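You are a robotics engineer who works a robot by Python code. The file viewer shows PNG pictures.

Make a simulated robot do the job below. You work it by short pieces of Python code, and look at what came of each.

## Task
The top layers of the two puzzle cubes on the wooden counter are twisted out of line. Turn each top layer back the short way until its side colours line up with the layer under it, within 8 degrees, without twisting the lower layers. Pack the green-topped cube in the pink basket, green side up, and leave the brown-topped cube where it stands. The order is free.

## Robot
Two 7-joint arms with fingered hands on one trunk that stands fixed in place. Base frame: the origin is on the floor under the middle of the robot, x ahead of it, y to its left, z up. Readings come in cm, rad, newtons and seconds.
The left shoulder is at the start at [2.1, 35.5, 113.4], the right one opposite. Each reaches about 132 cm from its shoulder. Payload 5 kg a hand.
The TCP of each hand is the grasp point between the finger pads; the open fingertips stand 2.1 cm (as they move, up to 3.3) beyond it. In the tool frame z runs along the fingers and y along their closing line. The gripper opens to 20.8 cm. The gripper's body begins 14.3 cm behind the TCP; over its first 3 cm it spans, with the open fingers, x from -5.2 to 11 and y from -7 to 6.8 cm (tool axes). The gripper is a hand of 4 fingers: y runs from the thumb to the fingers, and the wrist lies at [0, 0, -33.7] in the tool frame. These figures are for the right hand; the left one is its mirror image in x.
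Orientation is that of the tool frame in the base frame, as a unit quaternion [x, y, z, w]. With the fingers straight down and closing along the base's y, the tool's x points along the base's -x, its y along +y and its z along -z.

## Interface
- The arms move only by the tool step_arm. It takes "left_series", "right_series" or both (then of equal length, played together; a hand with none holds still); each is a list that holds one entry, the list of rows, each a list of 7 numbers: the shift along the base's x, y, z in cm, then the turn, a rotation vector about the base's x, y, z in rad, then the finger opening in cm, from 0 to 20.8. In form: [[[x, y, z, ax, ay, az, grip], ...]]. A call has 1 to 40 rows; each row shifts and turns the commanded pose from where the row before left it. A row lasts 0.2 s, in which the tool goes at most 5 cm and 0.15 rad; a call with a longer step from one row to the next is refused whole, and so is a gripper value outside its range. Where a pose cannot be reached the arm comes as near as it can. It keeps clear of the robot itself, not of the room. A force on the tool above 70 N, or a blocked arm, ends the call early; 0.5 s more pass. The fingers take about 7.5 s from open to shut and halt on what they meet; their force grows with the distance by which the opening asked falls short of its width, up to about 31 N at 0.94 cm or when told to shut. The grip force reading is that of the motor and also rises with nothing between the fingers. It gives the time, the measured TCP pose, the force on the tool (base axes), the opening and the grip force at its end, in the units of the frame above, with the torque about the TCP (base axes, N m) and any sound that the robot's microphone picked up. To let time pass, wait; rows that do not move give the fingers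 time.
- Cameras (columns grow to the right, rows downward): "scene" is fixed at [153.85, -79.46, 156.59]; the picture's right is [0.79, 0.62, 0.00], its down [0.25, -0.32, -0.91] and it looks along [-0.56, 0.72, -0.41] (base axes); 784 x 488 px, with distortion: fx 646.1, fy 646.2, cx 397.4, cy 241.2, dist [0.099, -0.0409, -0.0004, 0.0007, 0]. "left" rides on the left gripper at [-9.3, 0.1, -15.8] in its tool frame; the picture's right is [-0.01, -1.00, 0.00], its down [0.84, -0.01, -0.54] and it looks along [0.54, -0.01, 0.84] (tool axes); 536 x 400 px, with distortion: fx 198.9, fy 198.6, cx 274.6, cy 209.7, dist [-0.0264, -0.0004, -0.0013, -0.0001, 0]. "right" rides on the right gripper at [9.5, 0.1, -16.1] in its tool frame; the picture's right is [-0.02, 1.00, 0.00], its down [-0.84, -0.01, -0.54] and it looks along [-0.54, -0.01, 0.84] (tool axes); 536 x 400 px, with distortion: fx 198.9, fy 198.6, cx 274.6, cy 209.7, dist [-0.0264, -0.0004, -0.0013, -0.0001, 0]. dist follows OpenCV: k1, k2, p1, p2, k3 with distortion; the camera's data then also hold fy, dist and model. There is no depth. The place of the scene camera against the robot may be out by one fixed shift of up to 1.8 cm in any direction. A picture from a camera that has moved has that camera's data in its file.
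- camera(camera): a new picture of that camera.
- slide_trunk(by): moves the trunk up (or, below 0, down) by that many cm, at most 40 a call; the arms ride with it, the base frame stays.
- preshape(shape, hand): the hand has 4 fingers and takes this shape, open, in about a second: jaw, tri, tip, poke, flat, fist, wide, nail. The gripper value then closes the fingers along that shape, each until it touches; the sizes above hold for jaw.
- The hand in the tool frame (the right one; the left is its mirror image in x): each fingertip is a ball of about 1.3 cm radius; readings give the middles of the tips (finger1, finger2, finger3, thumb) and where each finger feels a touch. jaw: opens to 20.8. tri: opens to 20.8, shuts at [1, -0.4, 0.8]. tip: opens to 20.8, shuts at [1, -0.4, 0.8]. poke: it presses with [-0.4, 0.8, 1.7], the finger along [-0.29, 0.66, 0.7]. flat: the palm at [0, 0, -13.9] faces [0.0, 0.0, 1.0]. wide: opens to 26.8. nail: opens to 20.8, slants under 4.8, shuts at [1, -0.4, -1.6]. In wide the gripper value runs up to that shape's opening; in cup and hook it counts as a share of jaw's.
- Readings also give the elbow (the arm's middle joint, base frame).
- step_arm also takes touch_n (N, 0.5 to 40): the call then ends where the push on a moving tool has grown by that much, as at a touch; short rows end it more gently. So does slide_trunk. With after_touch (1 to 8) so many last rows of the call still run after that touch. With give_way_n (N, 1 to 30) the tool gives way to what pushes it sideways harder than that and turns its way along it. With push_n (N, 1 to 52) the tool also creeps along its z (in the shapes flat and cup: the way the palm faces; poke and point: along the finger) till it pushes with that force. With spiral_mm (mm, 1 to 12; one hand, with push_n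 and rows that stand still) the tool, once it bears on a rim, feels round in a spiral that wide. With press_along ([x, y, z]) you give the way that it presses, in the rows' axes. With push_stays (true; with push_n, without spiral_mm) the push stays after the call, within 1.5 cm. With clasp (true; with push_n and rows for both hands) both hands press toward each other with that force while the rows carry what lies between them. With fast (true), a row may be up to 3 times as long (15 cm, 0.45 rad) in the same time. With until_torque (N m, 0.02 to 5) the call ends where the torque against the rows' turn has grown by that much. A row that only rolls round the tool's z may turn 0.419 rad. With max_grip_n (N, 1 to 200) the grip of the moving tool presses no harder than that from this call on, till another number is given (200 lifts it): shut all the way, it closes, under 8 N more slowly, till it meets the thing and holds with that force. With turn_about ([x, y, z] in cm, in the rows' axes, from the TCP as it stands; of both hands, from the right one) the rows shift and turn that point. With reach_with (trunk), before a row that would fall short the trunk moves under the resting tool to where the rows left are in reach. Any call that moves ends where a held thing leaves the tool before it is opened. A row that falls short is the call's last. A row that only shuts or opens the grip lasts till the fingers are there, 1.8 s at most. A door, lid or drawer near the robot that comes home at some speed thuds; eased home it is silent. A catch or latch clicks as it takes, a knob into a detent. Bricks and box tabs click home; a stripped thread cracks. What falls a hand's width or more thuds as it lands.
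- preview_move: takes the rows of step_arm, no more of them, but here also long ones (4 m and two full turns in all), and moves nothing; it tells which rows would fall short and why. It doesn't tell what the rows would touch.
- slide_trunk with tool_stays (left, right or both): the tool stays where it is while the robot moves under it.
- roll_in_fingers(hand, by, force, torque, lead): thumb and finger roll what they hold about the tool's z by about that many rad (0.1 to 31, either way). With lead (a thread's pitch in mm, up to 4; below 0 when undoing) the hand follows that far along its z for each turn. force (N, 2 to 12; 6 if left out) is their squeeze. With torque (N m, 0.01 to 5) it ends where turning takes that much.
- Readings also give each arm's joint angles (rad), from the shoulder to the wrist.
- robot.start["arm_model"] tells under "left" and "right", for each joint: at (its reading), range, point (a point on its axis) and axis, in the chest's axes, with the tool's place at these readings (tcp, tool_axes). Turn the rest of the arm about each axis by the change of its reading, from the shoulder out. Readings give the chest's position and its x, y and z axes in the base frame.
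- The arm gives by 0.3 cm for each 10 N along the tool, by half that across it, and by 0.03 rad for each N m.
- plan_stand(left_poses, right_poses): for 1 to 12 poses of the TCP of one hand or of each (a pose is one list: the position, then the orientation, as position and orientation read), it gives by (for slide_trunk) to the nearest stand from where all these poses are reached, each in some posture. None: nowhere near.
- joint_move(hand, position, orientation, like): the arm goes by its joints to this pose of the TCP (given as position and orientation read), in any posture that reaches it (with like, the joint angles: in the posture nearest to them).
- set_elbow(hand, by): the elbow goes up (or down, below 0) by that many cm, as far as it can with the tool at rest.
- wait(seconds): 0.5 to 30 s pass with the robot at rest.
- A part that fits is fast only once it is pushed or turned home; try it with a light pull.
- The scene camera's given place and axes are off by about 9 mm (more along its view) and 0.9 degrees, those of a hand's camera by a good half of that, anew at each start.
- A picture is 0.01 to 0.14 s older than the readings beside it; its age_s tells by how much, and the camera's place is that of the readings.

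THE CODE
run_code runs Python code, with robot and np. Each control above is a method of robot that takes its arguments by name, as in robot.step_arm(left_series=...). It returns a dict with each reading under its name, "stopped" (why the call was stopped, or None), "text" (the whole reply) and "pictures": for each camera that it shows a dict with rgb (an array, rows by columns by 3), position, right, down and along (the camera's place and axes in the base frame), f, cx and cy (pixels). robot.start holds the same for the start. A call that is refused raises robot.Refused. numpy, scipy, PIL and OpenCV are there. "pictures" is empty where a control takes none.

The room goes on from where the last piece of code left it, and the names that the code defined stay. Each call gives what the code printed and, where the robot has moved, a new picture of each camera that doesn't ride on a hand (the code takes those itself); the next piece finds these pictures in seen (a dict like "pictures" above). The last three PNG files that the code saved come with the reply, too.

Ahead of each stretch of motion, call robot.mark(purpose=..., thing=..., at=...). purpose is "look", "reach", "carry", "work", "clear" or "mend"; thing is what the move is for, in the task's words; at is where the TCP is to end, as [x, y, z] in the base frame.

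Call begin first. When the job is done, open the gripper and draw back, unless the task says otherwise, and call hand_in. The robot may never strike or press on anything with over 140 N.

Request:
begin()

```text
The code runs in /workdir/runs/start0.
clock: 0.0
left_position: [58.83, 42.92, 124.62]
left_orientation: [-0.088, 0.996, 0.0, 0.0]
left_force: [-1.0, 0.5, -0.4]
left_torque: [0.04, -0.04, 0.01]
left_grip_width: 20.78
left_finger_force: 0.0
left_shape: jaw
left_fingertips: [[-2.85, 11.74, 0.79], [2.99, 11.77, 0.75], [2.86, -11.62, 0.81], [-3.03, -11.81, 0.73]]
left_joint angles: [-0.284, 2.506, 0.614, 1.625, -0.682, 1.625, -0.876]
left_elbow: [17.06, 64.17, 152.83]
right_position: [74.84, -21.53, 114.98]
right_orientation: [-0.087, 0.996, 0.0, 0.0]
right_force: [-0.3, 0.7, -0.2]
right_torque: [0.05, -0.03, 0.01]
right_grip_width: 20.78
right_finger_force: 0.0
right_shape: jaw
right_fingertips: [[2.9, 11.59, 0.94], [-2.87, 11.63, 0.85], [-2.83, -11.65, 0.96], [2.87, -11.62, 0.81]]
right_joint angles: [1.868, 0.438, -1.304, 1.318, -1.393, 2.011, 2.351]
right_elbow: [47.53, -54.12, 127.87]
trunk travel left (down, up): [-51.1, 11.0]
chest position: [0.14, 0.06, 113.39]
chest axes: [[1.0, 0.0, -0.0038], [0.0, 1.0, 0.0], [0.0038, 0.0, 1.0]]
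at 0 s; pictures: scene
```

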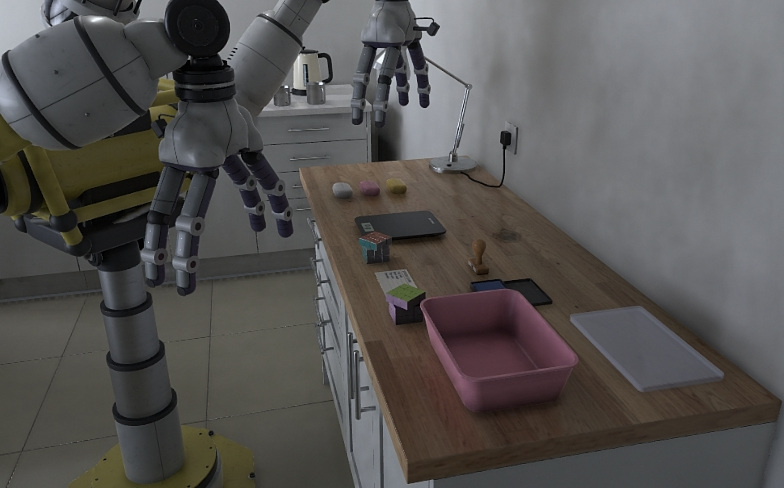

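```python
import cv2, pickle
from PIL import Image
print(robot.start.keys())
print(robot.start['arm_model'])
P={}
for c in ['scene','left','right']:
    r=robot.camera(camera=c)
    p=r['pictures'][c]; P[c]=p
    print(c,{k:v for k,v in p.items() if k!='rgb'})
    Image.fromarray(p['rgb']).save(f'{c}0_raw.png')
def up(img,s): return cv2.resize(img,None,fx=s,fy=s,interpolation=cv2.INTER_CUBIC)
Image.fromarray(up(P['scene']['rgb'][200:350,330:480],7)).save('z.png')
Image.fromarray(up(P['left']['rgb'],2)).save('l.png')
Image.fromarray(up(P['right']['rgb'],2)).save('r.png')
```

```text
dict_keys(['stopped', 'text', 'clock', 'left_position', 'left_orientation', 'left_force', 'left_torque', 'left_grip_width', 'left_finger_force', 'left_shape', 'left_fingertips', 'left_joint angles', 'left_elbow', 'right_position', 'right_orientation', 'right_force', 'right_torque', 'right_grip_width', 'right_finger_force', 'right_shape', 'right_fingertips', 'right_joint angles', 'right_elbow', 'trunk travel left (down, up)', 'chest position', 'chest axes', 'pictures', 'arm_model'])
{'left': {'at': [-0.28501, 2.50559, 0.61418, 1.62473, -0.68225, 1.62403, -0.87668], 'range': [[-1.15192, 2.96706], [-0.40143, 2.56563], [-2.56563, 2.56563], [0.03491, 2.51327], [-2.86234, 2.86234], [-2.00713, 2.00713], [-3.00197, 3.00197]], 'point': [[2.0, 26.86, 0.0], [2.0, 35.53, 0.0], [5.46, 44.61, 11.8], [16.8, 64.08, 39.71], [30.87, 58.74, 43.45], [58.6, 42.91, 45.28], [58.63, 42.91, 39.78]], 'axis': [[0.0, -1.0, 0.0], [0.9597, 0.0, -0.2812], [-0.2262, -0.594, -0.772], [0.4166, 0.6574, -0.6279], [-0.867, 0.495, -0.0571], [0.4957, 0.8685, 0.0021], [-0.0044, 0.0, 1.0]], 'slides': [False, False, False, False, False, False, False], 'tcp': [58.75, 42.91, 11.56], 'tool_axes': [[-0.9846, -0.1746, -0.0043], [-0.1746,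 0.9846, -0.0008], [0.0044, 0.0, -1.0]]}, 'right': {'at': [1.8682, 0.43878, -1.30341, 1.31703, -1.39207, 2.00992, 2.35166], 'range': [[-1.15192, 2.96706], [-0.40143, 2.56563], [-2.56563, 2.56563], [0.03491, 2.51327], [-2.86234, 2.86234], [-2.00713, 2.00713], [-3.00197, 3.00197]], 'point': [[2.0, -26.86, 0.0], [2.0, -35.53, 0.0], [15.24, -42.03, 4.06], [47.28, -53.94, 14.9], [57.95, -45.17, 21.94], [74.64, -21.55, 35.61], [74.66, -21.54, 30.11]], 'axis': [[0.0, -1.0, 0.0], [0.293, 0.0, -0.9561], [0.8655, -0.4249, 0.2653], [-0.3899, -0.2391, 0.8893], [0.5217, 0.7384, 0.4273], [-0.8161, 0.578, -0.0026], [0.0034, 0.0004, -1.0]], 'slides': [False, False, False, False, False, False, False], 'tcp': [74.75, -21.53, 1.89], 'tool_axes': [[-0.9849, -0.1729, -0.0034], [-0.1729, 0.9849, -0.0002], [0.0034, 0.0004, -1.0]]}}
scene {'position': array([153.85, -79.46, 156.59]), 'right': array([0.7881, 0.6155, 0.    ]), 'down': array([ 0.2506, -0.3209, -0.9133]), 'along': array([-0.5622,  0.7198, -0.4072]), 'f': 646.1, 'cx': 397.4, 'cy': 241.2, 'fy': 646.2, 'dist': array([ 0.099 , -0.0409, -0.0004,  0.0007,  0.    ]), 'model': 'radial', 'age_s': 0.115}
left {'position': array([ 67.92,  44.64, 140.48]), 'right': array([ 0.1881, -0.9821, -0.0013]), 'down': array([-0.8286, -0.1594,  0.5366]), 'along': array([-0.5272, -0.0999, -0.8439]), 'f': 198.9, 'cx': 274.6, 'cy': 209.7, 'fy': 198.6, 'dist': array([-0.0264, -0.0004, -0.0013, -0.0001,  0.    ]), 'model': 'radial', 'age_s': 0.126}
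right {'position': array([ 65.51, -23.04, 130.87]), 'right': array([-1.569e-01,  9.877e-01, -1.000e-04]), 'down': array([0.8325, 0.1323, 0.538 ]), 'along': array([ 0.5314,  0.0843, -0.8429]), 'f': 198.9, 'cx': 274.6, 'cy': 209.7, 'fy': 198.6, 'dist': array([-0.0264, -0.0004, -0.0013, -0.0001,  0.    ]), 'model': 'radial', 'age_s': 0.106}
at 0 s; pictures: z.png, l.png, r.png
```

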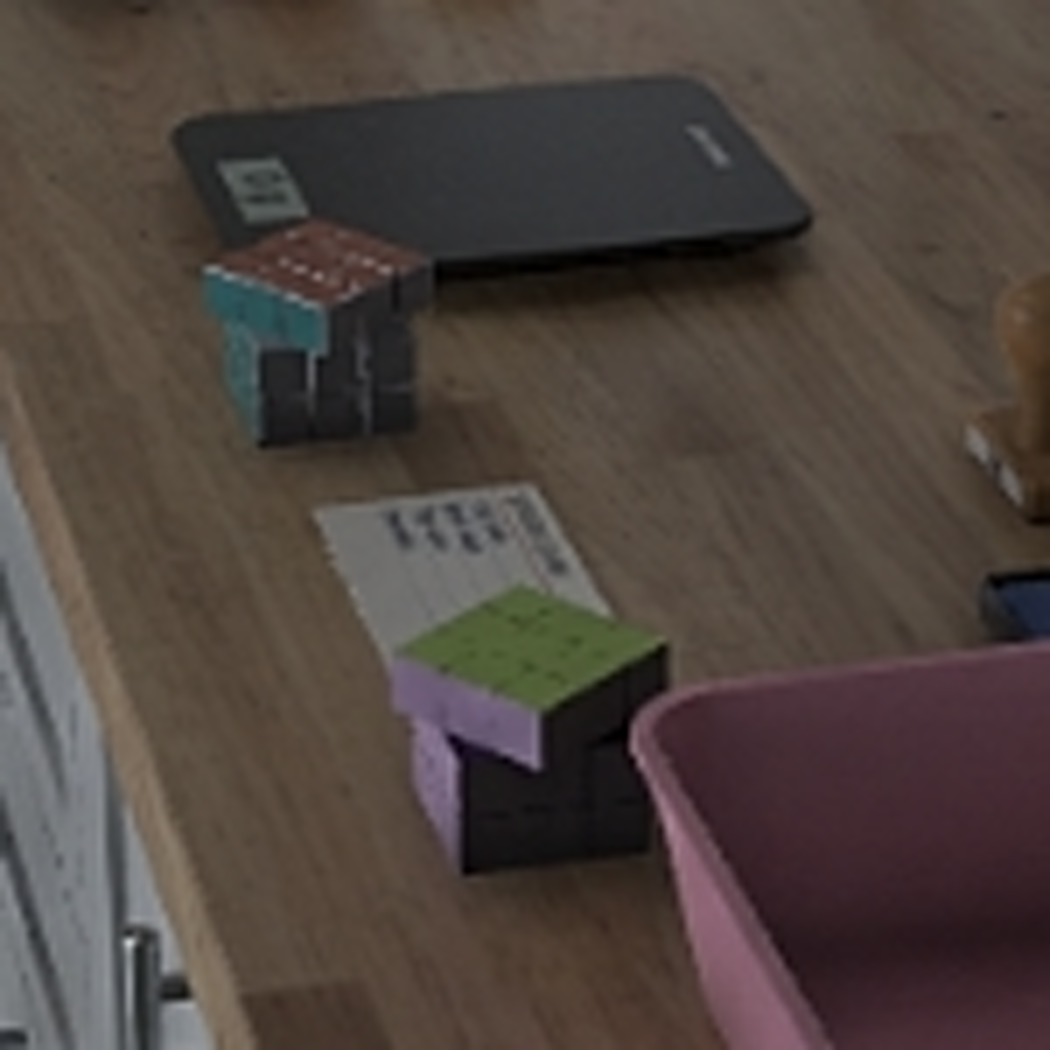

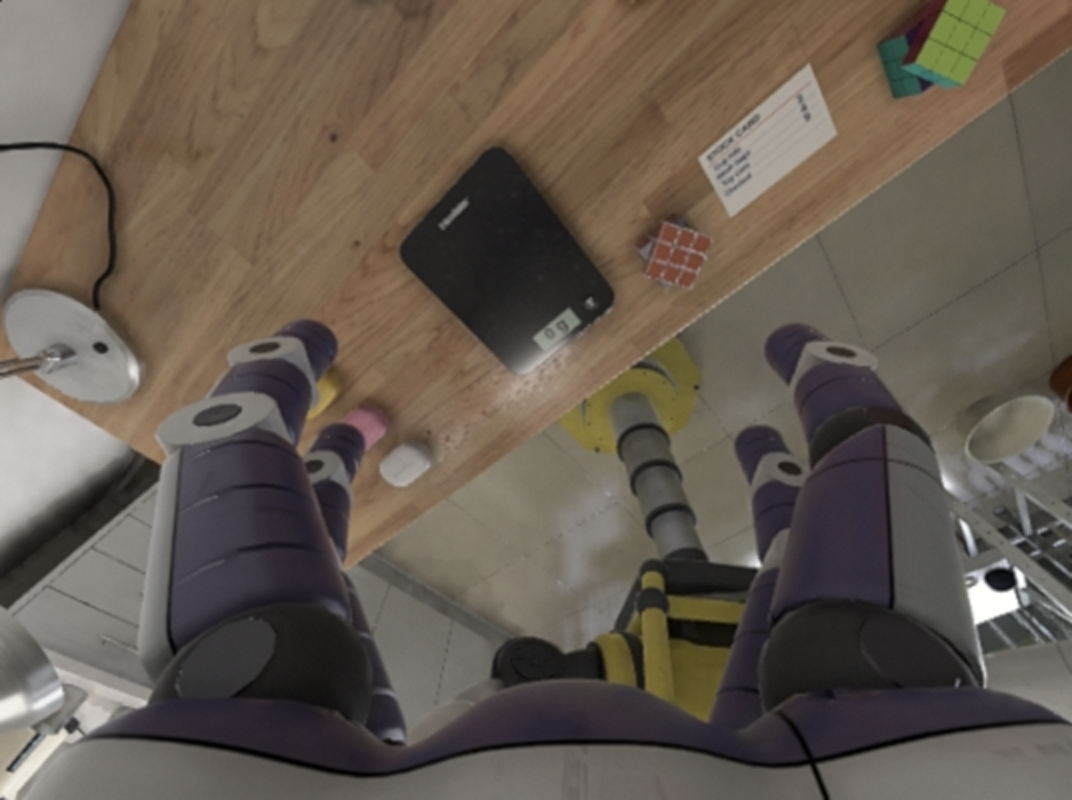

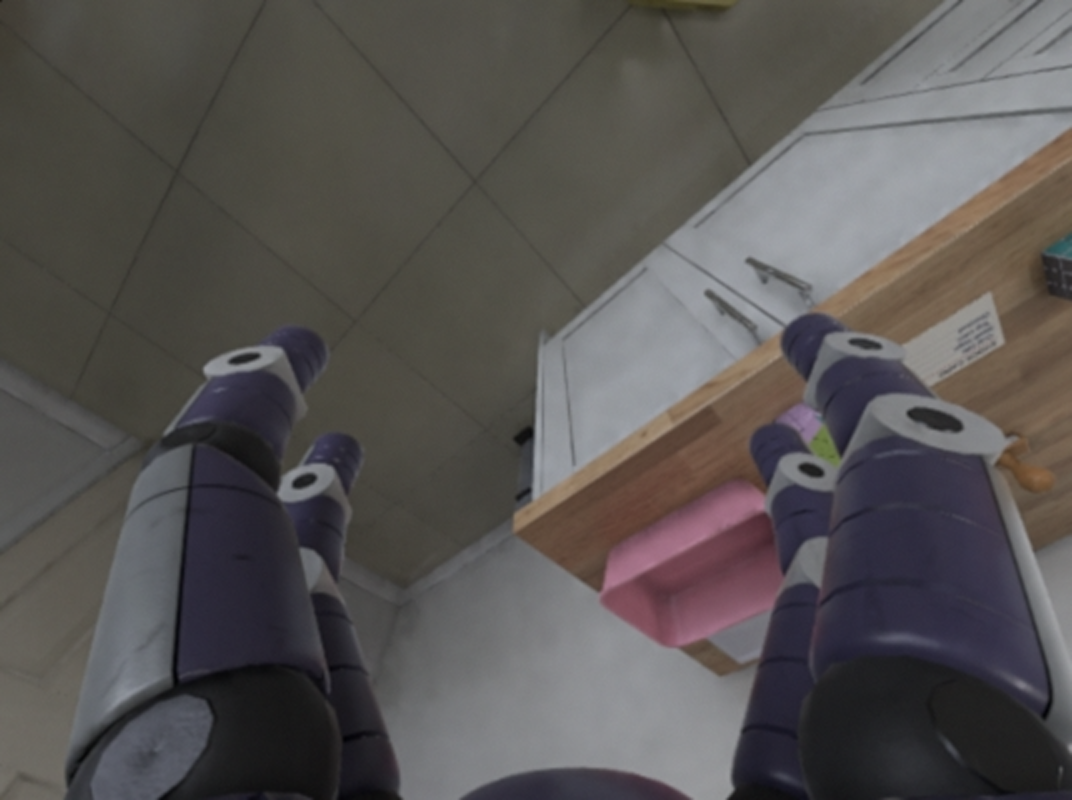

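```python
from scipy.spatial.transform import Rotation as R
from scipy.optimize import least_squares
def Kof(p): return np.array([[p['f'],0,p['cx']],[0,p.get('fy',p['f']),p['cy']],[0,0,1.]])
def Rof(p): return np.array([p['right'],p['down'],p['along']])
def ray(p,uv):
    n=cv2.undistortPoints(np.array([[uv]],float),Kof(p),np.array(p['dist'],float))[0,0]
    d=Rof(p).T@np.array([n[0],n[1],1]); return np.array(p['position'],float),d/np.linalg.norm(d)
def proj(p,X):
    X=np.atleast_2d(np.array(X,float)); Xc=(X-p['position'])@Rof(p).T
    return cv2.projectPoints(Xc,np.zeros(3),np.zeros(3),Kof(p),np.array(p['dist'],float))[0][:,0]
def onz(p,uv,z):
    o,d=ray(p,uv); return o+d*(z-o[2])/d[2]
def tri(obs):
    A=np.zeros((3,3));b=np.zeros(3);rs=[ray(p,uv) for p,uv in obs]
    for o,d in rs:
        M=np.eye(3)-np.outer(d,d);A+=M;b+=M@o
    X=np.linalg.solve(A,b)
    return X,[np.linalg.norm(np.cross(X-o,d)) for o,d in rs]
def crop(p,x0,y0,x1,y1,s,gain=1.0,grid=10,fn=None,gamma=1.0):
    im=p['rgb'][y0:y1,x0:x1].astype(float)
    im=np.clip(255*(im*gain/255)**gamma,0,255).astype(np.uint8)
    im=np.ascontiguousarray(up(im,s))
    if grid:
        for x in range((x0//grid+1)*grid,x1,grid):
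            X=int((x-x0+.5)*s); cv2.line(im,(X,0),(X,8),(255,255,0),1); cv2.putText(im,str(x),(X-12,20),0,.4,(255,255,0),1)
        for y in range((y0//grid+1)*grid,y1,grid):
            Y=int((y-y0+.5)*s); cv2.line(im,(0,Y),(8,Y),(255,255,0),1); cv2.putText(im,str(y),(10,Y+4),0,.4,(255,255,0),1)
    if fn: Image.fromarray(im).save(fn)
    return im
a=crop(P['scene'],350,222,400,272,14,gain=1.5,gamma=.8)
b=crop(P['scene'],380,278,430,328,14,gain=1.5,gamma=.8)
Image.fromarray(np.hstack([a,b])).save('a.png')
a=crop(P['left'],313,102,363,152,14,gain=1.2,gamma=.9)
b=crop(P['left'],435,0,505,70,10,gain=1.2,gamma=.9)
Image.fromarray(np.hstack([a,b])).save('b.png')
```

```text
at 0 s; pictures: a.png, b.png
```

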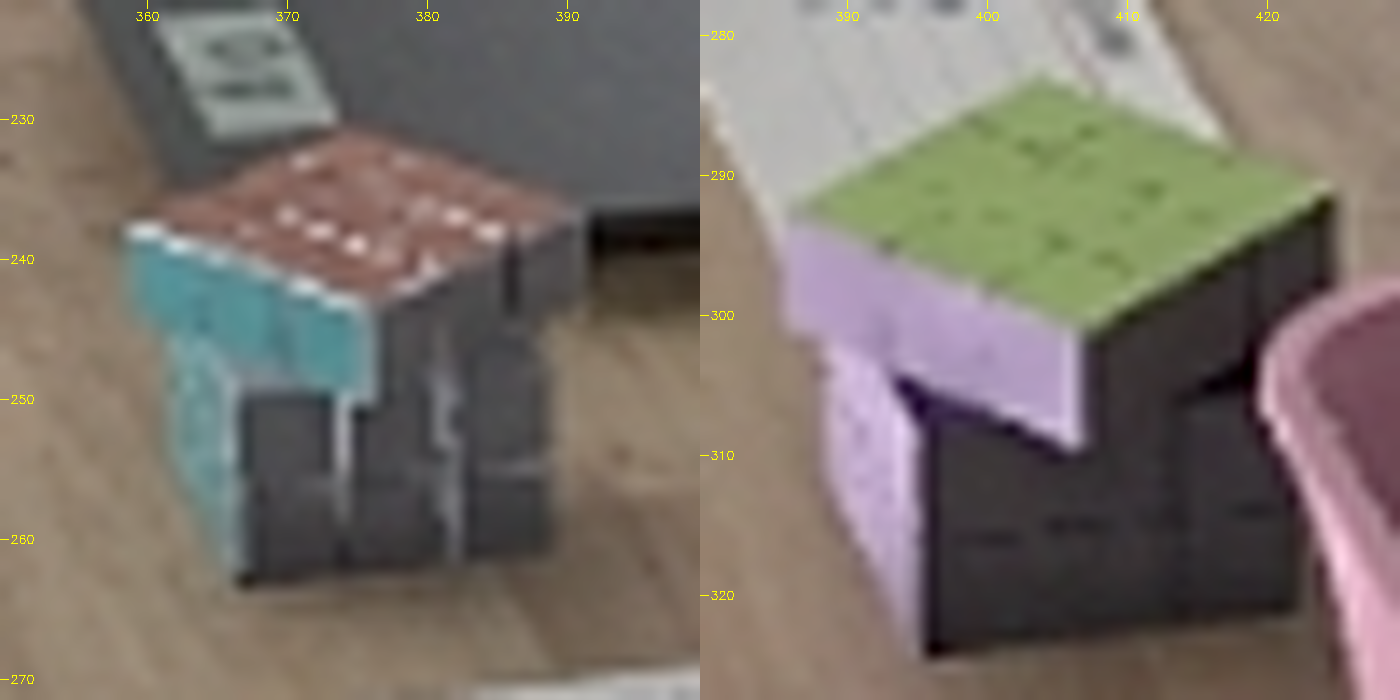

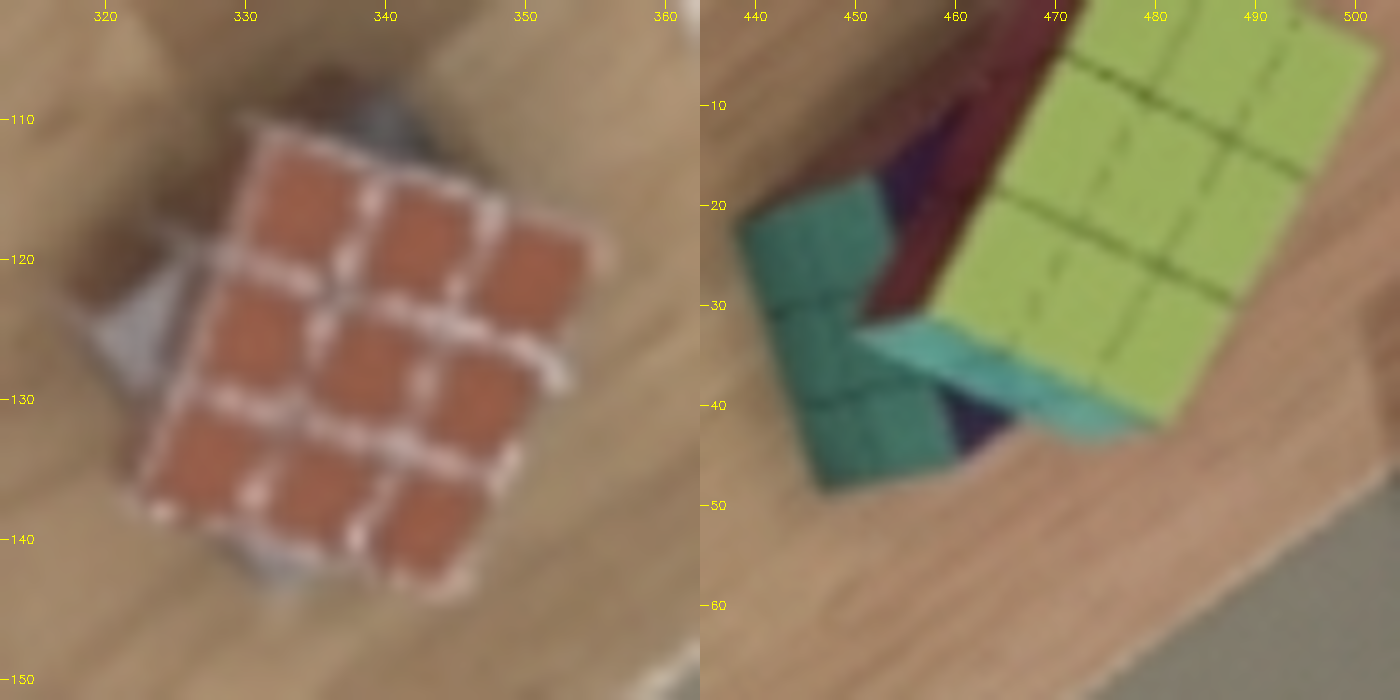

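```python
S,L,Rr=P['scene'],P['left'],P['right']
def px(x0,y0,s,X,Y): return (x0+X/s-.5,y0+Y/s-.5)
sb=lambda X,Y:px(350,222,14,X,Y); sg=lambda X,Y:px(380,278,14,X-700,Y)
lb=lambda X,Y:px(313,102,14,X,Y); lg=lambda X,Y:px(435,0,10,X-700,Y)
np.set_printoptions(precision=2,suppress=True,linewidth=150)
for n,s_,l_ in [('b left',sb(125,228),lb(468,600)),('b back',sb(350,122),lb(130,505)),('b right',sb(587,208),lb(262,125)),('b front',sb(368,308),lb(612,232)),
  ('g left',sg(785,212),lg(1168,425)),('g back',sg(1040,72),lg(927,312)),('g front',sg(1082,332),lg(1383,50)),('g botleftback',sg(828,505),lg(822,492))]:
    print(n,*tri([(S,s_),(L,l_)]))
# card corners
print(tri([(S,px(330,200,7,312,510)),(L,(731/2-.5,216/2-.5))]), tri([(S,px(330,200,7,312,510)),(Rr,(991/2-.5,292/2-.5))]),tri([(L,(731/2-.5,216/2-.5)),(Rr,(991/2-.5,292/2-.5))]))
print(tri([(S,px(330,200,7,533,482)),(L,(698/2-.5,158/2-.5))]), tri([(S,px(330,200,7,533,482)),(Rr,(1004/2-.5,343/2-.5))]),tri([(L,(698/2-.5,158/2-.5)),(Rr,(1004/2-.5,343/2-.5))]))
crop(S,290,140,784,488,3,gain=1.4,gamma=.85,grid=50,fn='a.png')
crop(Rr,376,100,536,260,6,gain=1.2,gamma=.85,grid=20,fn='b.png');
```

```text
b left [59.44 26.43 94.32] [np.float64(0.11419479249395968), np.float64(0.11419479249396135)]
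b back [59.72 32.27 94.38] [np.float64(0.23042751142067863), np.float64(0.23042751142067544)]
b right [65.35 31.99 94.35] [np.float64(0.2947425003207654), np.float64(0.2947425003207764)]
b front [65.07 26.3  94.41] [np.float64(0.20044884561273832), np.float64(0.20044884561272835)]
g left [82.18  8.68 94.69] [np.float64(0.14012195221518634), np.float64(0.140121952215187)]
g back [82.54 14.23 94.76] [np.float64(0.15903693215566894), np.float64(0.1590369321556896)]
g front [87.68  8.44 94.77] [np.float64(0.13501407864613804), np.float64(0.1350140786461469)]
g botleftback [81.37 10.61 88.71] [np.float64(0.13034906802497212), np.float64(0.1303490680249677)]
(array([67.28, 22.96, 88.87]), [np.float64(0.23648308004563584), np.float64(0.23648308004564741)]) (array([68.18, 22.3 , 90.33]), [np.float64(0.90192794921698), np.float64(0.9019279492169723)]) (array([67.93, 23.69, 90.32]), [np.float64(0.4511085265558087), np.float64(0.4511085265558143)])
(array([71.93, 28.96, 89.01]), [np.float64(0.23997883362594324), np.float64(0.23997883362592864)]) (array([72.85, 27.94, 90.49]), [np.float64(0.7756821212407807), np.float64(0.7756821212407818)]) (array([72.56, 29.43, 90.28]), [np.float64(0.5416909006070427), np.float64(0.5416909006070756)])
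at 0 s; pictures: a.png, b.png
```

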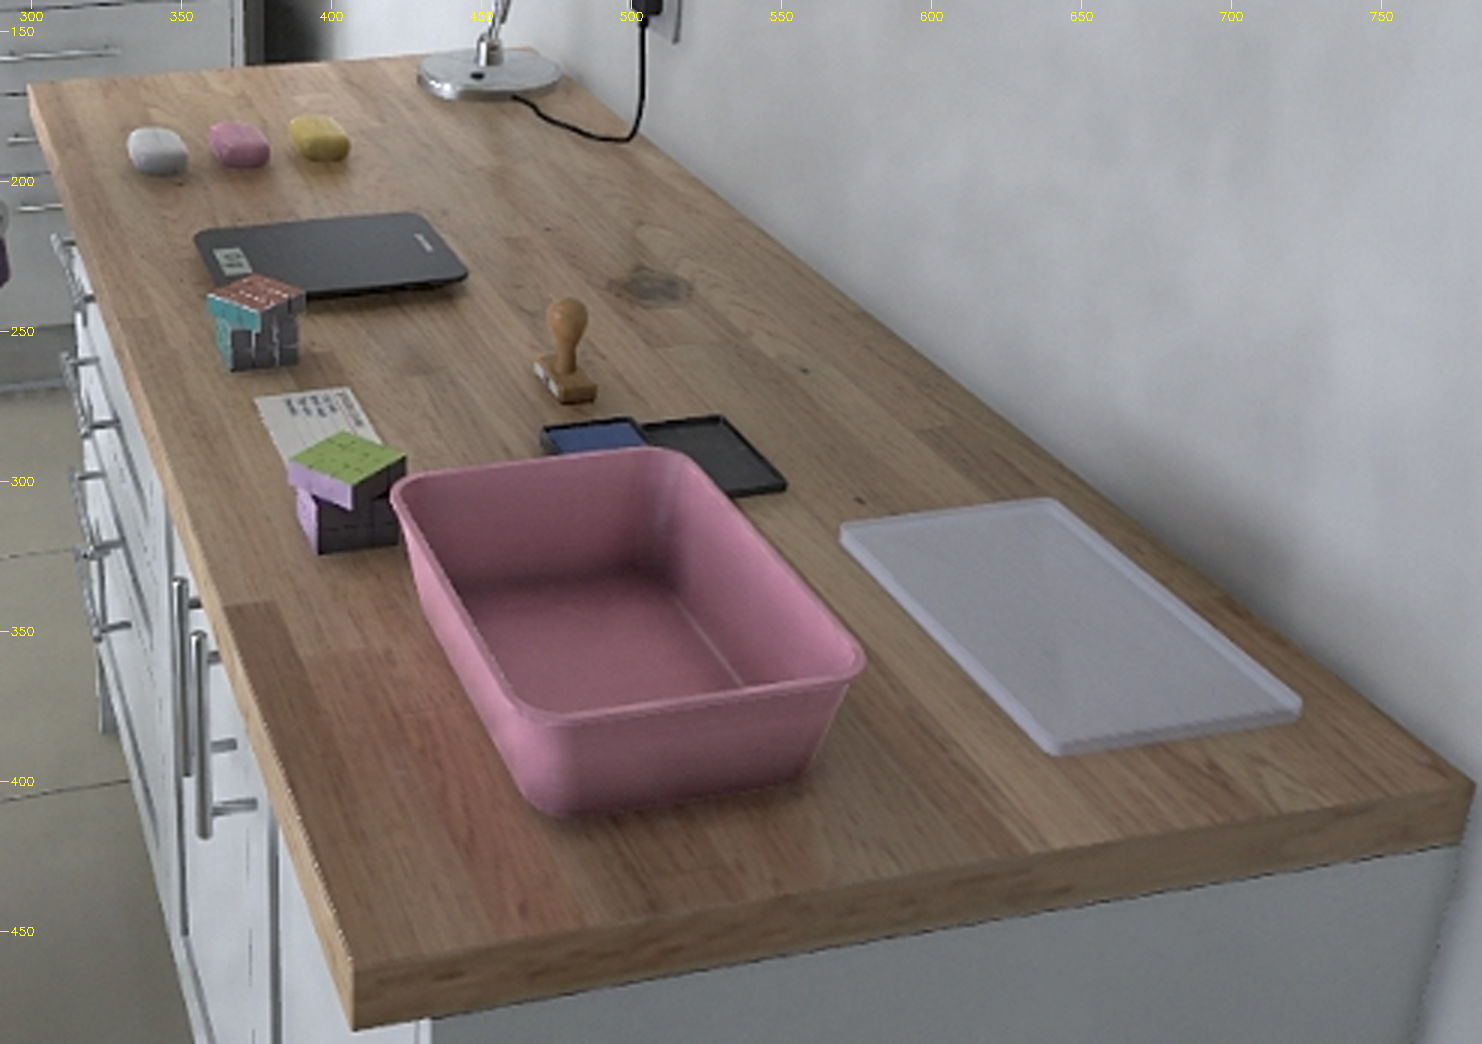

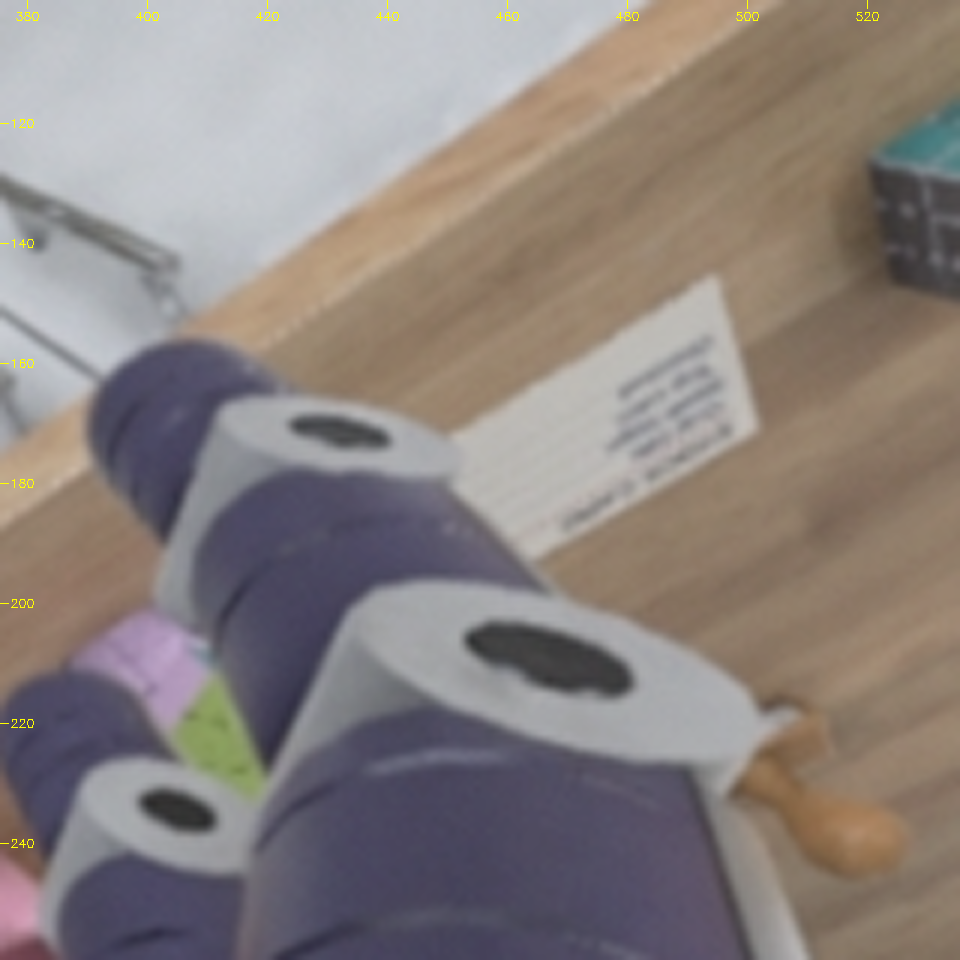

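```python
z0=88.9
sa=lambda X,Y:px(290,140,3,X,Y)
for n,uv in [('edge far',sa(28,85)),('edge near',sa(355,962)),('back near',sa(1475,785)),('b fl',sb(238,587)),('b fr',sb(552,555)),('b bl',sb(172,470)),('g fl',sg(925,660)),('g fr',sg(1300,612)),('g bl',sg(828,505)),('stamp',sa(567,385)),('bask fl',sa(545,815)),('bask fr',sa(805,780)),('lamp',sa(490,78))]:
    print(n,onz(S,uv,z0))
print('counter corner',tri([(S,sa(355,962)),(Rr,(516/2-.5,533/2-.5))]))
print('rim fl',tri([(S,sa(530,717)),(Rr,(601/2-.5,600/2-.5))]))
print('rim fr',tri([(S,sa(860,665)),(Rr,(668/2-.5,645/2-.5))]))
for z in (97,98,99):
  print(z,[onz(S,sa(*q),z)[:2] for q in [(385,478),(672,445),(878,672),(520,728)]])
for q in [(497,145),(398,250),(520,378),(618,300)]: print('scale',onz(L,(q[0]/2,q[1]/2),z0+1.8))
crop(S,130,0,460,310,4,gain=1.5,gamma=.8,grid=50,fn='a.png');
```

```text
edge far [-4.4  68.12 88.9 ]
edge near [109.68 -20.46  88.9 ]
back near [148.54  28.27  88.9 ]
b fl [62.6  25.38 88.9 ]
b fr [66.04 29.65 88.9 ]
b bl [58.65 28.23 88.9 ]
g fl [85.24  7.79 88.9 ]
g fr [88.67 12.14 88.9 ]
g bl [81.45 10.31 88.9 ]
stamp [84.88 39.81 88.9 ]
bask fl [111.12  -5.47  88.9 ]
bask fr [120.67   5.97  88.9 ]
lamp [ 35.79 103.02  88.9 ]
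counter corner (array([110.78, -21.3 ,  90.54]), [np.float64(0.4874114074467093), np.float64(0.48741140744670425)])
rim fl (array([112.58,  -9.15,  98.67]), [np.float64(0.7376719708380803), np.float64(0.7376719708380879)])
rim fr (array([123.5 ,   4.43,  98.55]), [np.float64(0.10326411453033699), np.float64(0.10326411453032809)])
97 [array([91.04,  7.21]), array([103.05,  22.22]), array([123.71,   6.47]), array([111.67,  -9.36])]
98 [array([92.1 ,  5.76]), array([103.9 ,  20.52]), array([124.22,   5.03]), array([112.38, -10.54])]
99 [array([93.15,  4.3 ]), array([104.75,  18.81]), array([124.72,   3.58]), array([113.09, -11.71])]
scale [69.   50.43 90.7 ]
scale [56.63 60.62 90.7 ]
scale [42.77 44.02 90.7 ]
scale [55.79 33.64 90.7 ]
at 0 s; pictures: a.png
```

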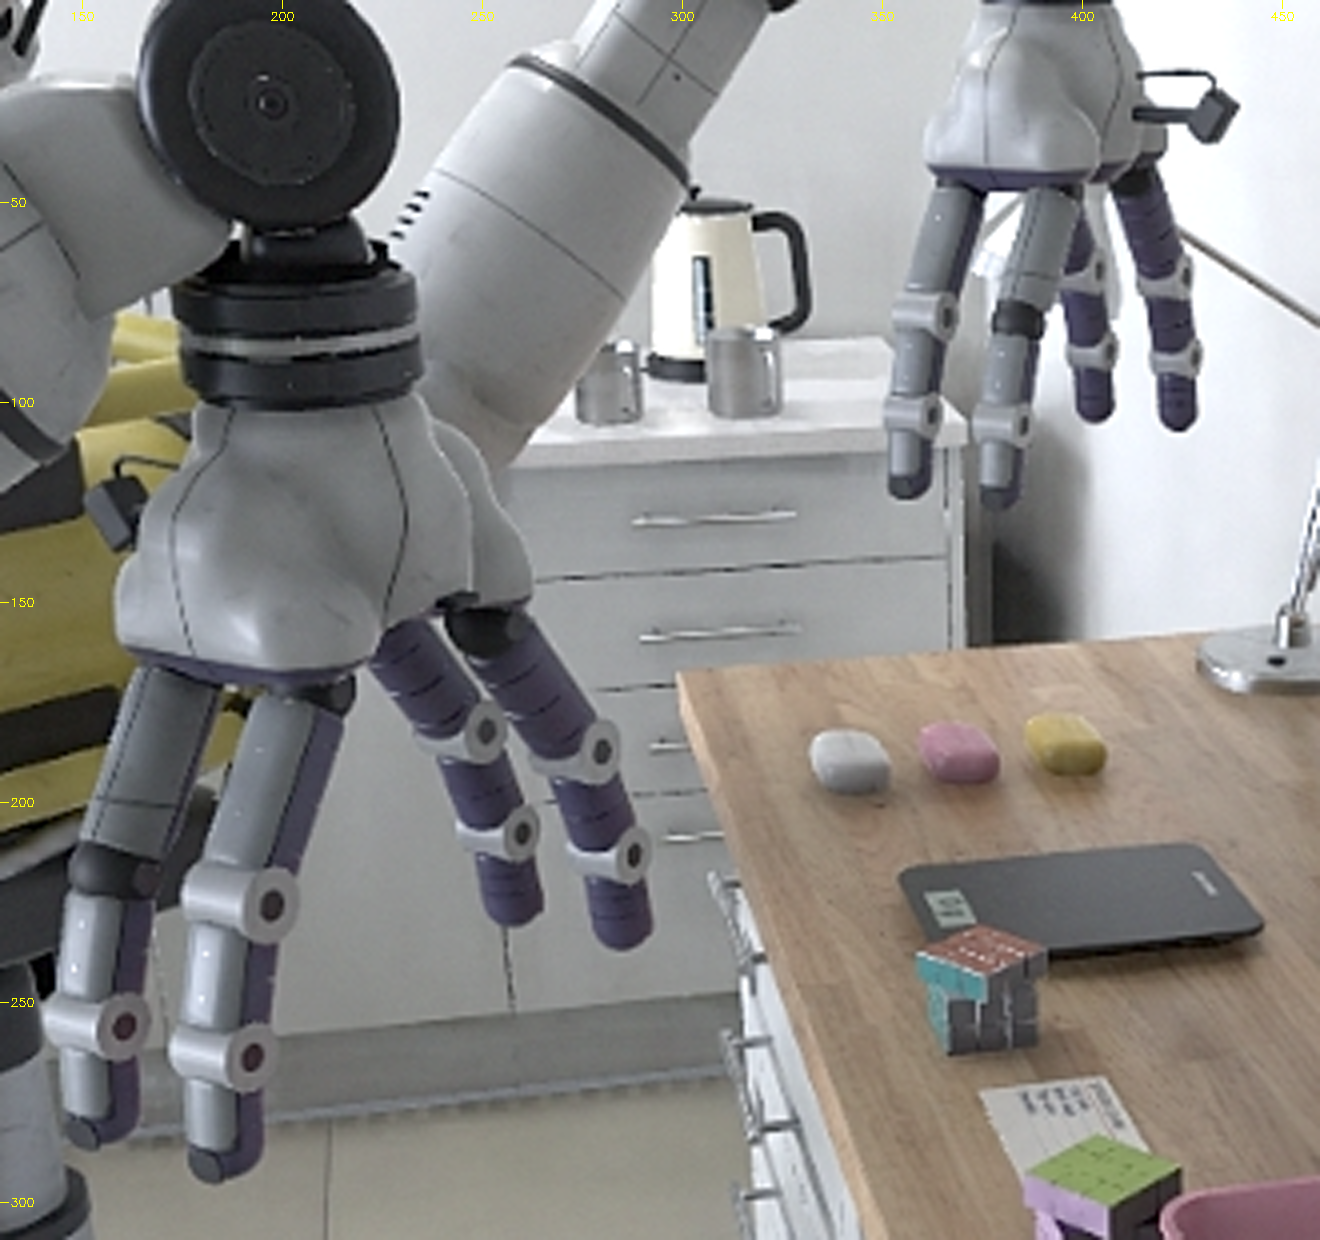

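```python
st=robot.start
def pose(r,h): return np.array(r[h+'_position'],float),R.from_quat(r[h+'_orientation'])
def tipsW(r,h):
    p,Q=pose(r,h); return p+Q.apply(np.array(r[h+'_fingertips']))
im=crop(S,130,150,310,305,6,gain=1.5,gamma=.8,grid=50)
for t in tipsW(st,'right'):
    u=proj(S,t)[0]; rad=1.3*646/np.dot(t-S['position'],S['along'])
    print(t,u); cv2.circle(im,(int((u[0]-130+.5)*6),int((u[1]-150+.5)*6)),int(rad*6),(255,0,0),1)
Image.fromarray(im).save('a.png')
im=crop(S,340,70,440,135,10,gain=1.5,gamma=.8,grid=50)
for t in tipsW(st,'left'):
    u=proj(S,t)[0]; rad=1.3*646/np.dot(t-S['position'],S['along'])
    print(t,u); cv2.circle(im,(int((u[0]-340+.5)*10),int((u[1]-70+.5)*10)),int(rad*10),(255,0,0),1)
Image.fromarray(im).save('b.png')
ims=[]
th=np.linspace(0,2*np.pi,40)
def sphere_outline(p,c,r):
    d=c-p['position']; D=np.linalg.norm(d); d/=D
    a=np.cross(d,[0.3,0.2,1]);a/=np.linalg.norm(a);b=np.cross(d,a)
    return proj(p,c+r*(np.outer(np.cos(th),a)+np.outer(np.sin(th),b)))
for h,p in (('left',L),('right',Rr)):
    im=crop(p,110,140,450,260,4,gain=1.3,gamma=.8,grid=50)
    for t in tipsW(st,h):
        o=sphere_outline(p,t,1.3)
        cv2.polylines(im,[((o-[110,140]+.5)*4).astype(np.int32)],True,(255,0,0),1)
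    ims.append(im)
Image.fromarray(np.vstack(ims)).save('c.png')
```

```text
[ 69.97 -10.62 114.04] [262.42 217.01]
[ 75.65  -9.58 114.13] [289.31 222.36]
[ 79.65 -32.51 114.02] [189.64 277.84]
[ 74.03 -33.47 114.17] [159.95 268.5 ]
[ 59.58  54.98 123.83] [431.08  94.41]
[ 53.82  53.98 123.87] [410.38  92.1 ]
[ 58.05  30.98 123.81] [364.14 110.65]
[ 63.88  31.82 123.89] [386.58 113.28]
at 0 s; pictures: a.png, b.png, c.png
```

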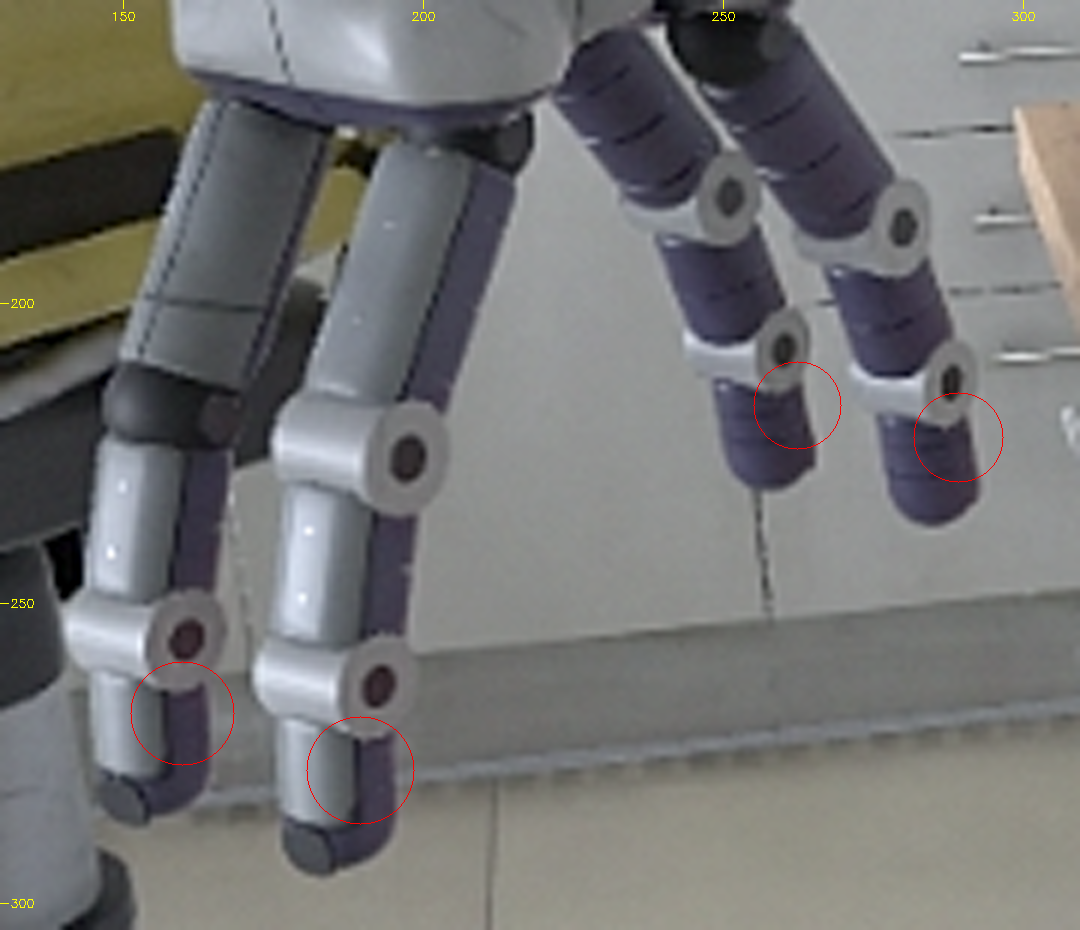

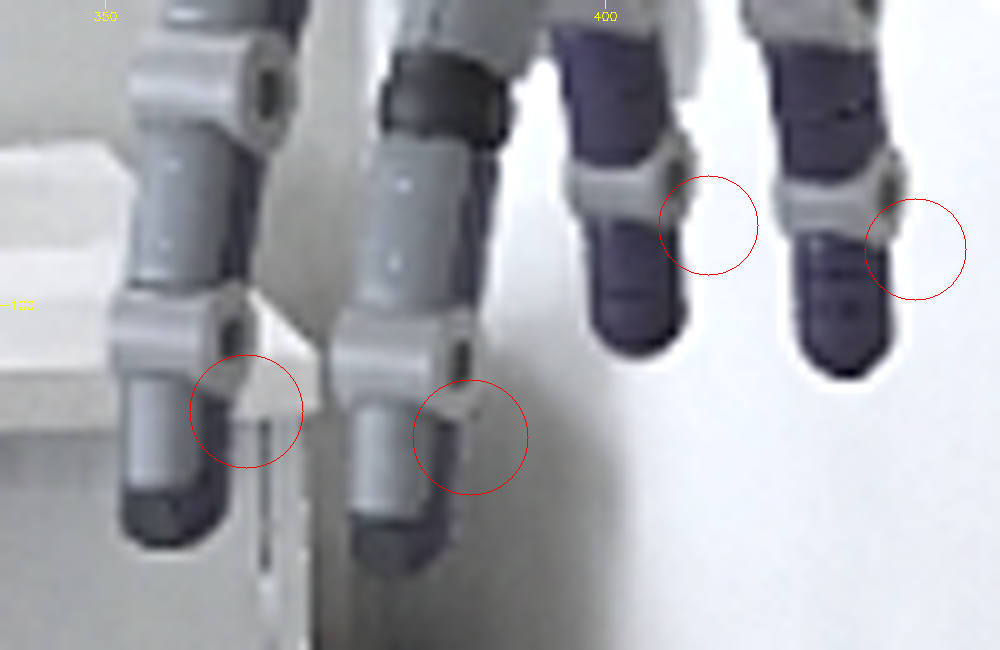

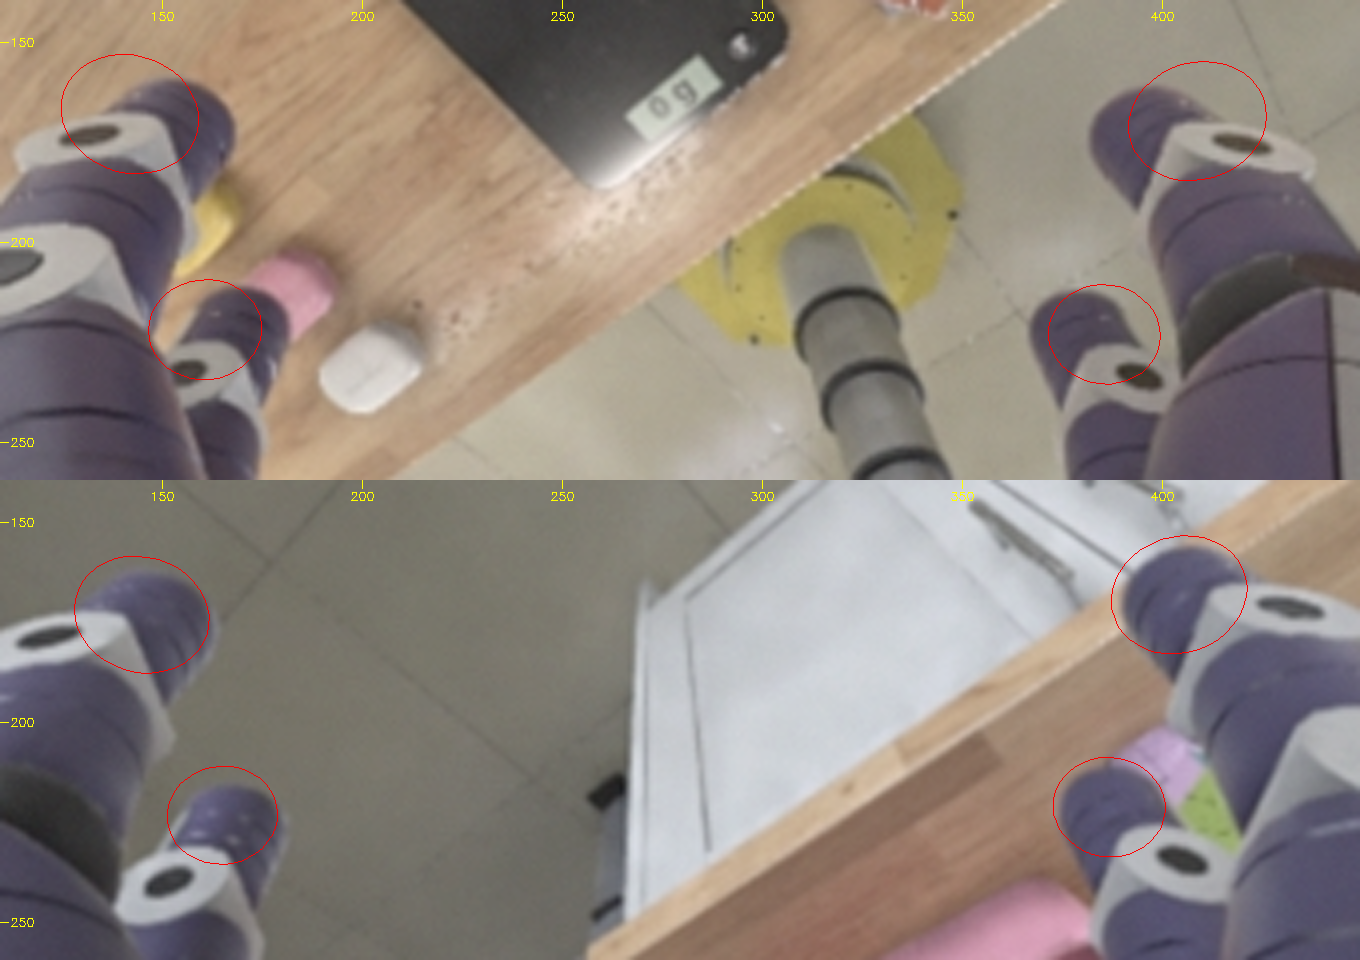

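```python
def adj(p,e):
    # e: shift in camera axes (cm), rotation in camera axes (rad)
    q=dict(p); M=Rof(p); U,_,Vt=np.linalg.svd(M); M=U@Vt
    q['position']=np.array(p['position'])+M.T@e[:3]
    M2=R.from_rotvec(e[3:6]).as_matrix()@M
    q['right'],q['down'],q['along']=M2
    return q
def cpt(c,zc,layer,sx,sy,lev):
    # c=(x,y,size,yaw_low,yaw_top); lev 0..3
    a=c[4] if layer=='t' else c[3]; h=c[2]/2
    return np.array([c[0]+h*(sx*np.cos(a)-sy*np.sin(a)),c[1]+h*(sx*np.sin(a)+sy*np.cos(a)),zc+lev*c[2]/3])
views={'S':('scene',S),'L':('left',L),'R':('right',Rr)}
rb=lambda X,Y:px(376,100,6,X,Y)
cobs=[('S','b','t',-1,-1,3,sb(125,228)),('S','b','t',-1,1,3,sb(350,122)),('S','b','t',1,1,3,sb(587,208)),('S','b','t',1,-1,3,sb(368,308)),
('S','b','t',-1,-1,2,sb(130,318)),('S','b','t',1,-1,2,sb(370,402)),('S','b','t',1,1,2,sb(585,302)),('S','b','l',1,-1,0,sb(238,587)),('S','b','l',1,1,0,sb(552,555)),('S','b','l',1,-1,2,sb(236,398)),
('S','g','t',-1,-1,3,sg(785,212)),('S','g','t',-1,1,3,sg(1040,72)),('S','g','t',1,1,3,sg(1335,188)),('S','g','t',1,-1,3,sg(1082,332)),('S','g','t',-1,-1,2,sg(787,325)),('S','g','t',1,-1,2,sg(1083,452)),
('S','g','l',1,-1,0,sg(925,660)),('S','g','l',1,1,0,sg(1300,612)),('S','g','l',-1,-1,0,sg(828,495)),('S','g','l',1,-1,2,sg(920,428)),
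('L','b','t',-1,-1,3,lb(468,600)),('L','b','t',-1,1,3,lb(130,505)),('L','b','t',1,1,3,lb(262,125)),('L','b','t',1,-1,3,lb(612,232)),
('L','g','t',-1,-1,3,lg(1168,425)),('L','g','t',-1,1,3,lg(927,312)),('L','g','t',1,-1,3,lg(1383,50)),('L','g','t',-1,1,2,lg(855,333)),('L','g','l',-1,-1,0,lg(822,492)),('L','g','l',-1,1,0,lg(735,222)),('L','g','l',-1,1,2,lg(875,170)),('L','g','l',-1,-1,2,lg(960,460)),
('R','b','l',1,-1,0,rb(868,160)),('R','b','l',1,1,0,rb(890,280)),('R','g','t',1,-1,3,rb(172,730))]
ta=lambda X,Y:px(130,150,6,X,Y); tb=lambda X,Y:px(340,70,10,X,Y); tc=lambda X,Y:px(110,140,4,X,Y)
nom=np.array([[2.9,11.7,.8],[-2.9,11.7,.8],[-2.9,-11.7,.8],[2.9,-11.7,.8]])
pr,Qr=pose(st,'right');pl,Ql=pose(st,'left')
TR=pr+Qr.apply(nom);TL=pl+Ql.apply(nom*[-1,1,1])
kobs=[('S',TR[i],ta(*q),.6) for i,q in enumerate([(767,447),(932,480),(334,820),(148,773)])]+[('S',TL[i],tb(*q),.6) for i,q in enumerate([(845,332),(637,310),(172,497),(400,523)])]
kobs+=[('L',TL[i],tc(*q),2) for i,q in enumerate([(173,135),(238,333),(1082,337),(1152,140)])]+[('R',TR[i],tc(*q),2) for i,q in enumerate([(1188,122),(1112,333),(232,350),(152,146)])]
h2=lambda X,Y:(X/2-.5,Y/2-.5)
# free points on the counter plane
fobs=[[('S',px(330,200,7,312,510)),('L',h2(731,216)),('R',rb(717,273))],[('S',px(330,200,7,533,482)),('L',h2(698,158)),('R',rb(760,428))],[('S',sa(355,962)),('R',h2(516,533))],[('S',sa(28,85)),]]
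fobs=fobs[:3]
def unpack(x): return {'scene':x[0:6],'left':x[6:12],'right':x[12:18]},x[18],{'b':x[19:24],'g':x[24:29]},x[29:].reshape(-1,2)
def res(x):
    E,zc,C,F=unpack(x); V={k:adj(p,E[c]) for k,(c,p) in views.items()}; r=[]
    r+=list(E['scene']/np.array([.9,.9,1.1,.009,.009,.009]))
    for c in ('left','right'): r+=list(E[c]/np.array([.3,.3,.5,.006,.006,.006]))
    for v,cn,l,sx,sy,lev,uv in cobs: r+=list((proj(V[v],cpt(C[cn],zc,l,sx,sy,lev))[0]-uv)/.6)
    for v,X,uv,s in kobs: r+=list((proj(V[v],X)[0]-uv)/s)
    for f,o in zip(F,fobs):
        for v,uv in o: r+=list((proj(V[v],[f[0],f[1],zc])[0]-uv)/.8)
    return np.array(r)
x0=np.r_[np.zeros(18),89.5,62.4,29.2,5.6,-.66,-.05,85.1,11.3,5.6,-.66,-.05,np.array([onz(S,o[0][1],89.)[:2] for o in fobs]).ravel()]
sol=least_squares(res,x0,x_scale='jac'); E,zc,C,F=unpack(sol.x)
sd=np.sqrt(np.diag(np.linalg.inv(sol.jac.T@sol.jac)))
print(np.sqrt(np.mean(sol.fun**2)),np.abs(sol.fun).max())
for k in E: print(k,E[k][:3],np.degrees(E[k][3:]))
print(zc,sd[18])
for k,i in (('b',19),('g',24)): print(k,C[k][:3],np.degrees(C[k][3:]),sd[i:i+3],np.degrees(sd[i+3:i+5]))
S2=adj(S,E['scene']);L2=adj(L,E['left']);R2=adj(Rr,E['right'])
print('rim fl',tri([(S2,sa(530,717)),(R2,h2(601,600))]))
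print('rim fr',tri([(S2,sa(860,665)),(R2,h2(668,645))]))
for z in (97.5,98.5,99.5):
  print(z,[onz(S2,sa(*q),z)[:2] for q in [(385,478),(672,445),(878,672),(520,728)]])
for n,uv in [('edge far',sa(28,85)),('edge near',sa(355,962)),('back near',sa(1475,785)),('stamp',sa(567,385)),('bask fl',sa(545,815)),('bask fr',sa(805,780)),('lamp',sa(490,78))]:
    print(n,onz(S2,uv,zc))
for q in [(497,145),(398,250),(520,378),(618,300)]: print('scale',onz(L2,(q[0]/2,q[1]/2),zc+1.8))
```

```text
1.2292751178923185 8.440390325516821
scene [-1.32 -0.1   0.25] [-0.65 -1.05 -0.24]
left [ 0.18 -0.26 -0.97] [0.11 0.82 0.07]
right [-0.54 -0.05 -0.25] [ 0.1  -0.67 -0.34]
90.64567798923775 0.11968505482642634
b [63.19 30.43  5.6 ] [-37.39  -3.27] [0.11 0.12 0.05] [1.06 0.71]
g [85.18 12.6   5.35] [-38.83  -4.63] [0.11 0.14 0.04] [0.69 0.59]
rim fl (array([112.45,  -8.91,  99.45]), [np.float64(0.2370943907074531), np.float64(0.237094390707447)])
rim fr (array([123.59,   4.7 ,  99.33]), [np.float64(0.3150051207062334), np.float64(0.315005120706224)])
97.5 [array([90.45,  9.52]), array([102.79,  24.7 ]), array([123.58,   7.94]), array([111.22,  -7.97])]
98.5 [array([91.51,  8.01]), array([103.63,  22.93]), array([124.07,   6.45]), array([111.92,  -9.19])]
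99.5 [array([92.56,  6.49]), array([104.48,  21.15]), array([124.57,   4.96]), array([112.62, -10.42])]
edge far [-4.46 72.47 90.65]
edge near [109.9  -20.32  90.65]
back near [149.1   27.64  90.65]
stamp [85.76 40.98 90.65]
bask fl [111.49  -5.38  90.65]
bask fr [121.1    5.86  90.65]
lamp [ 36.34 107.54  90.65]
scale [69.57 50.87 92.45]
scale [57.47 60.99 92.45]
scale [43.8  44.75 92.45]
scale [56.55 34.53 92.45]
at 0 s; pictures: none, as the robot has not moved
```

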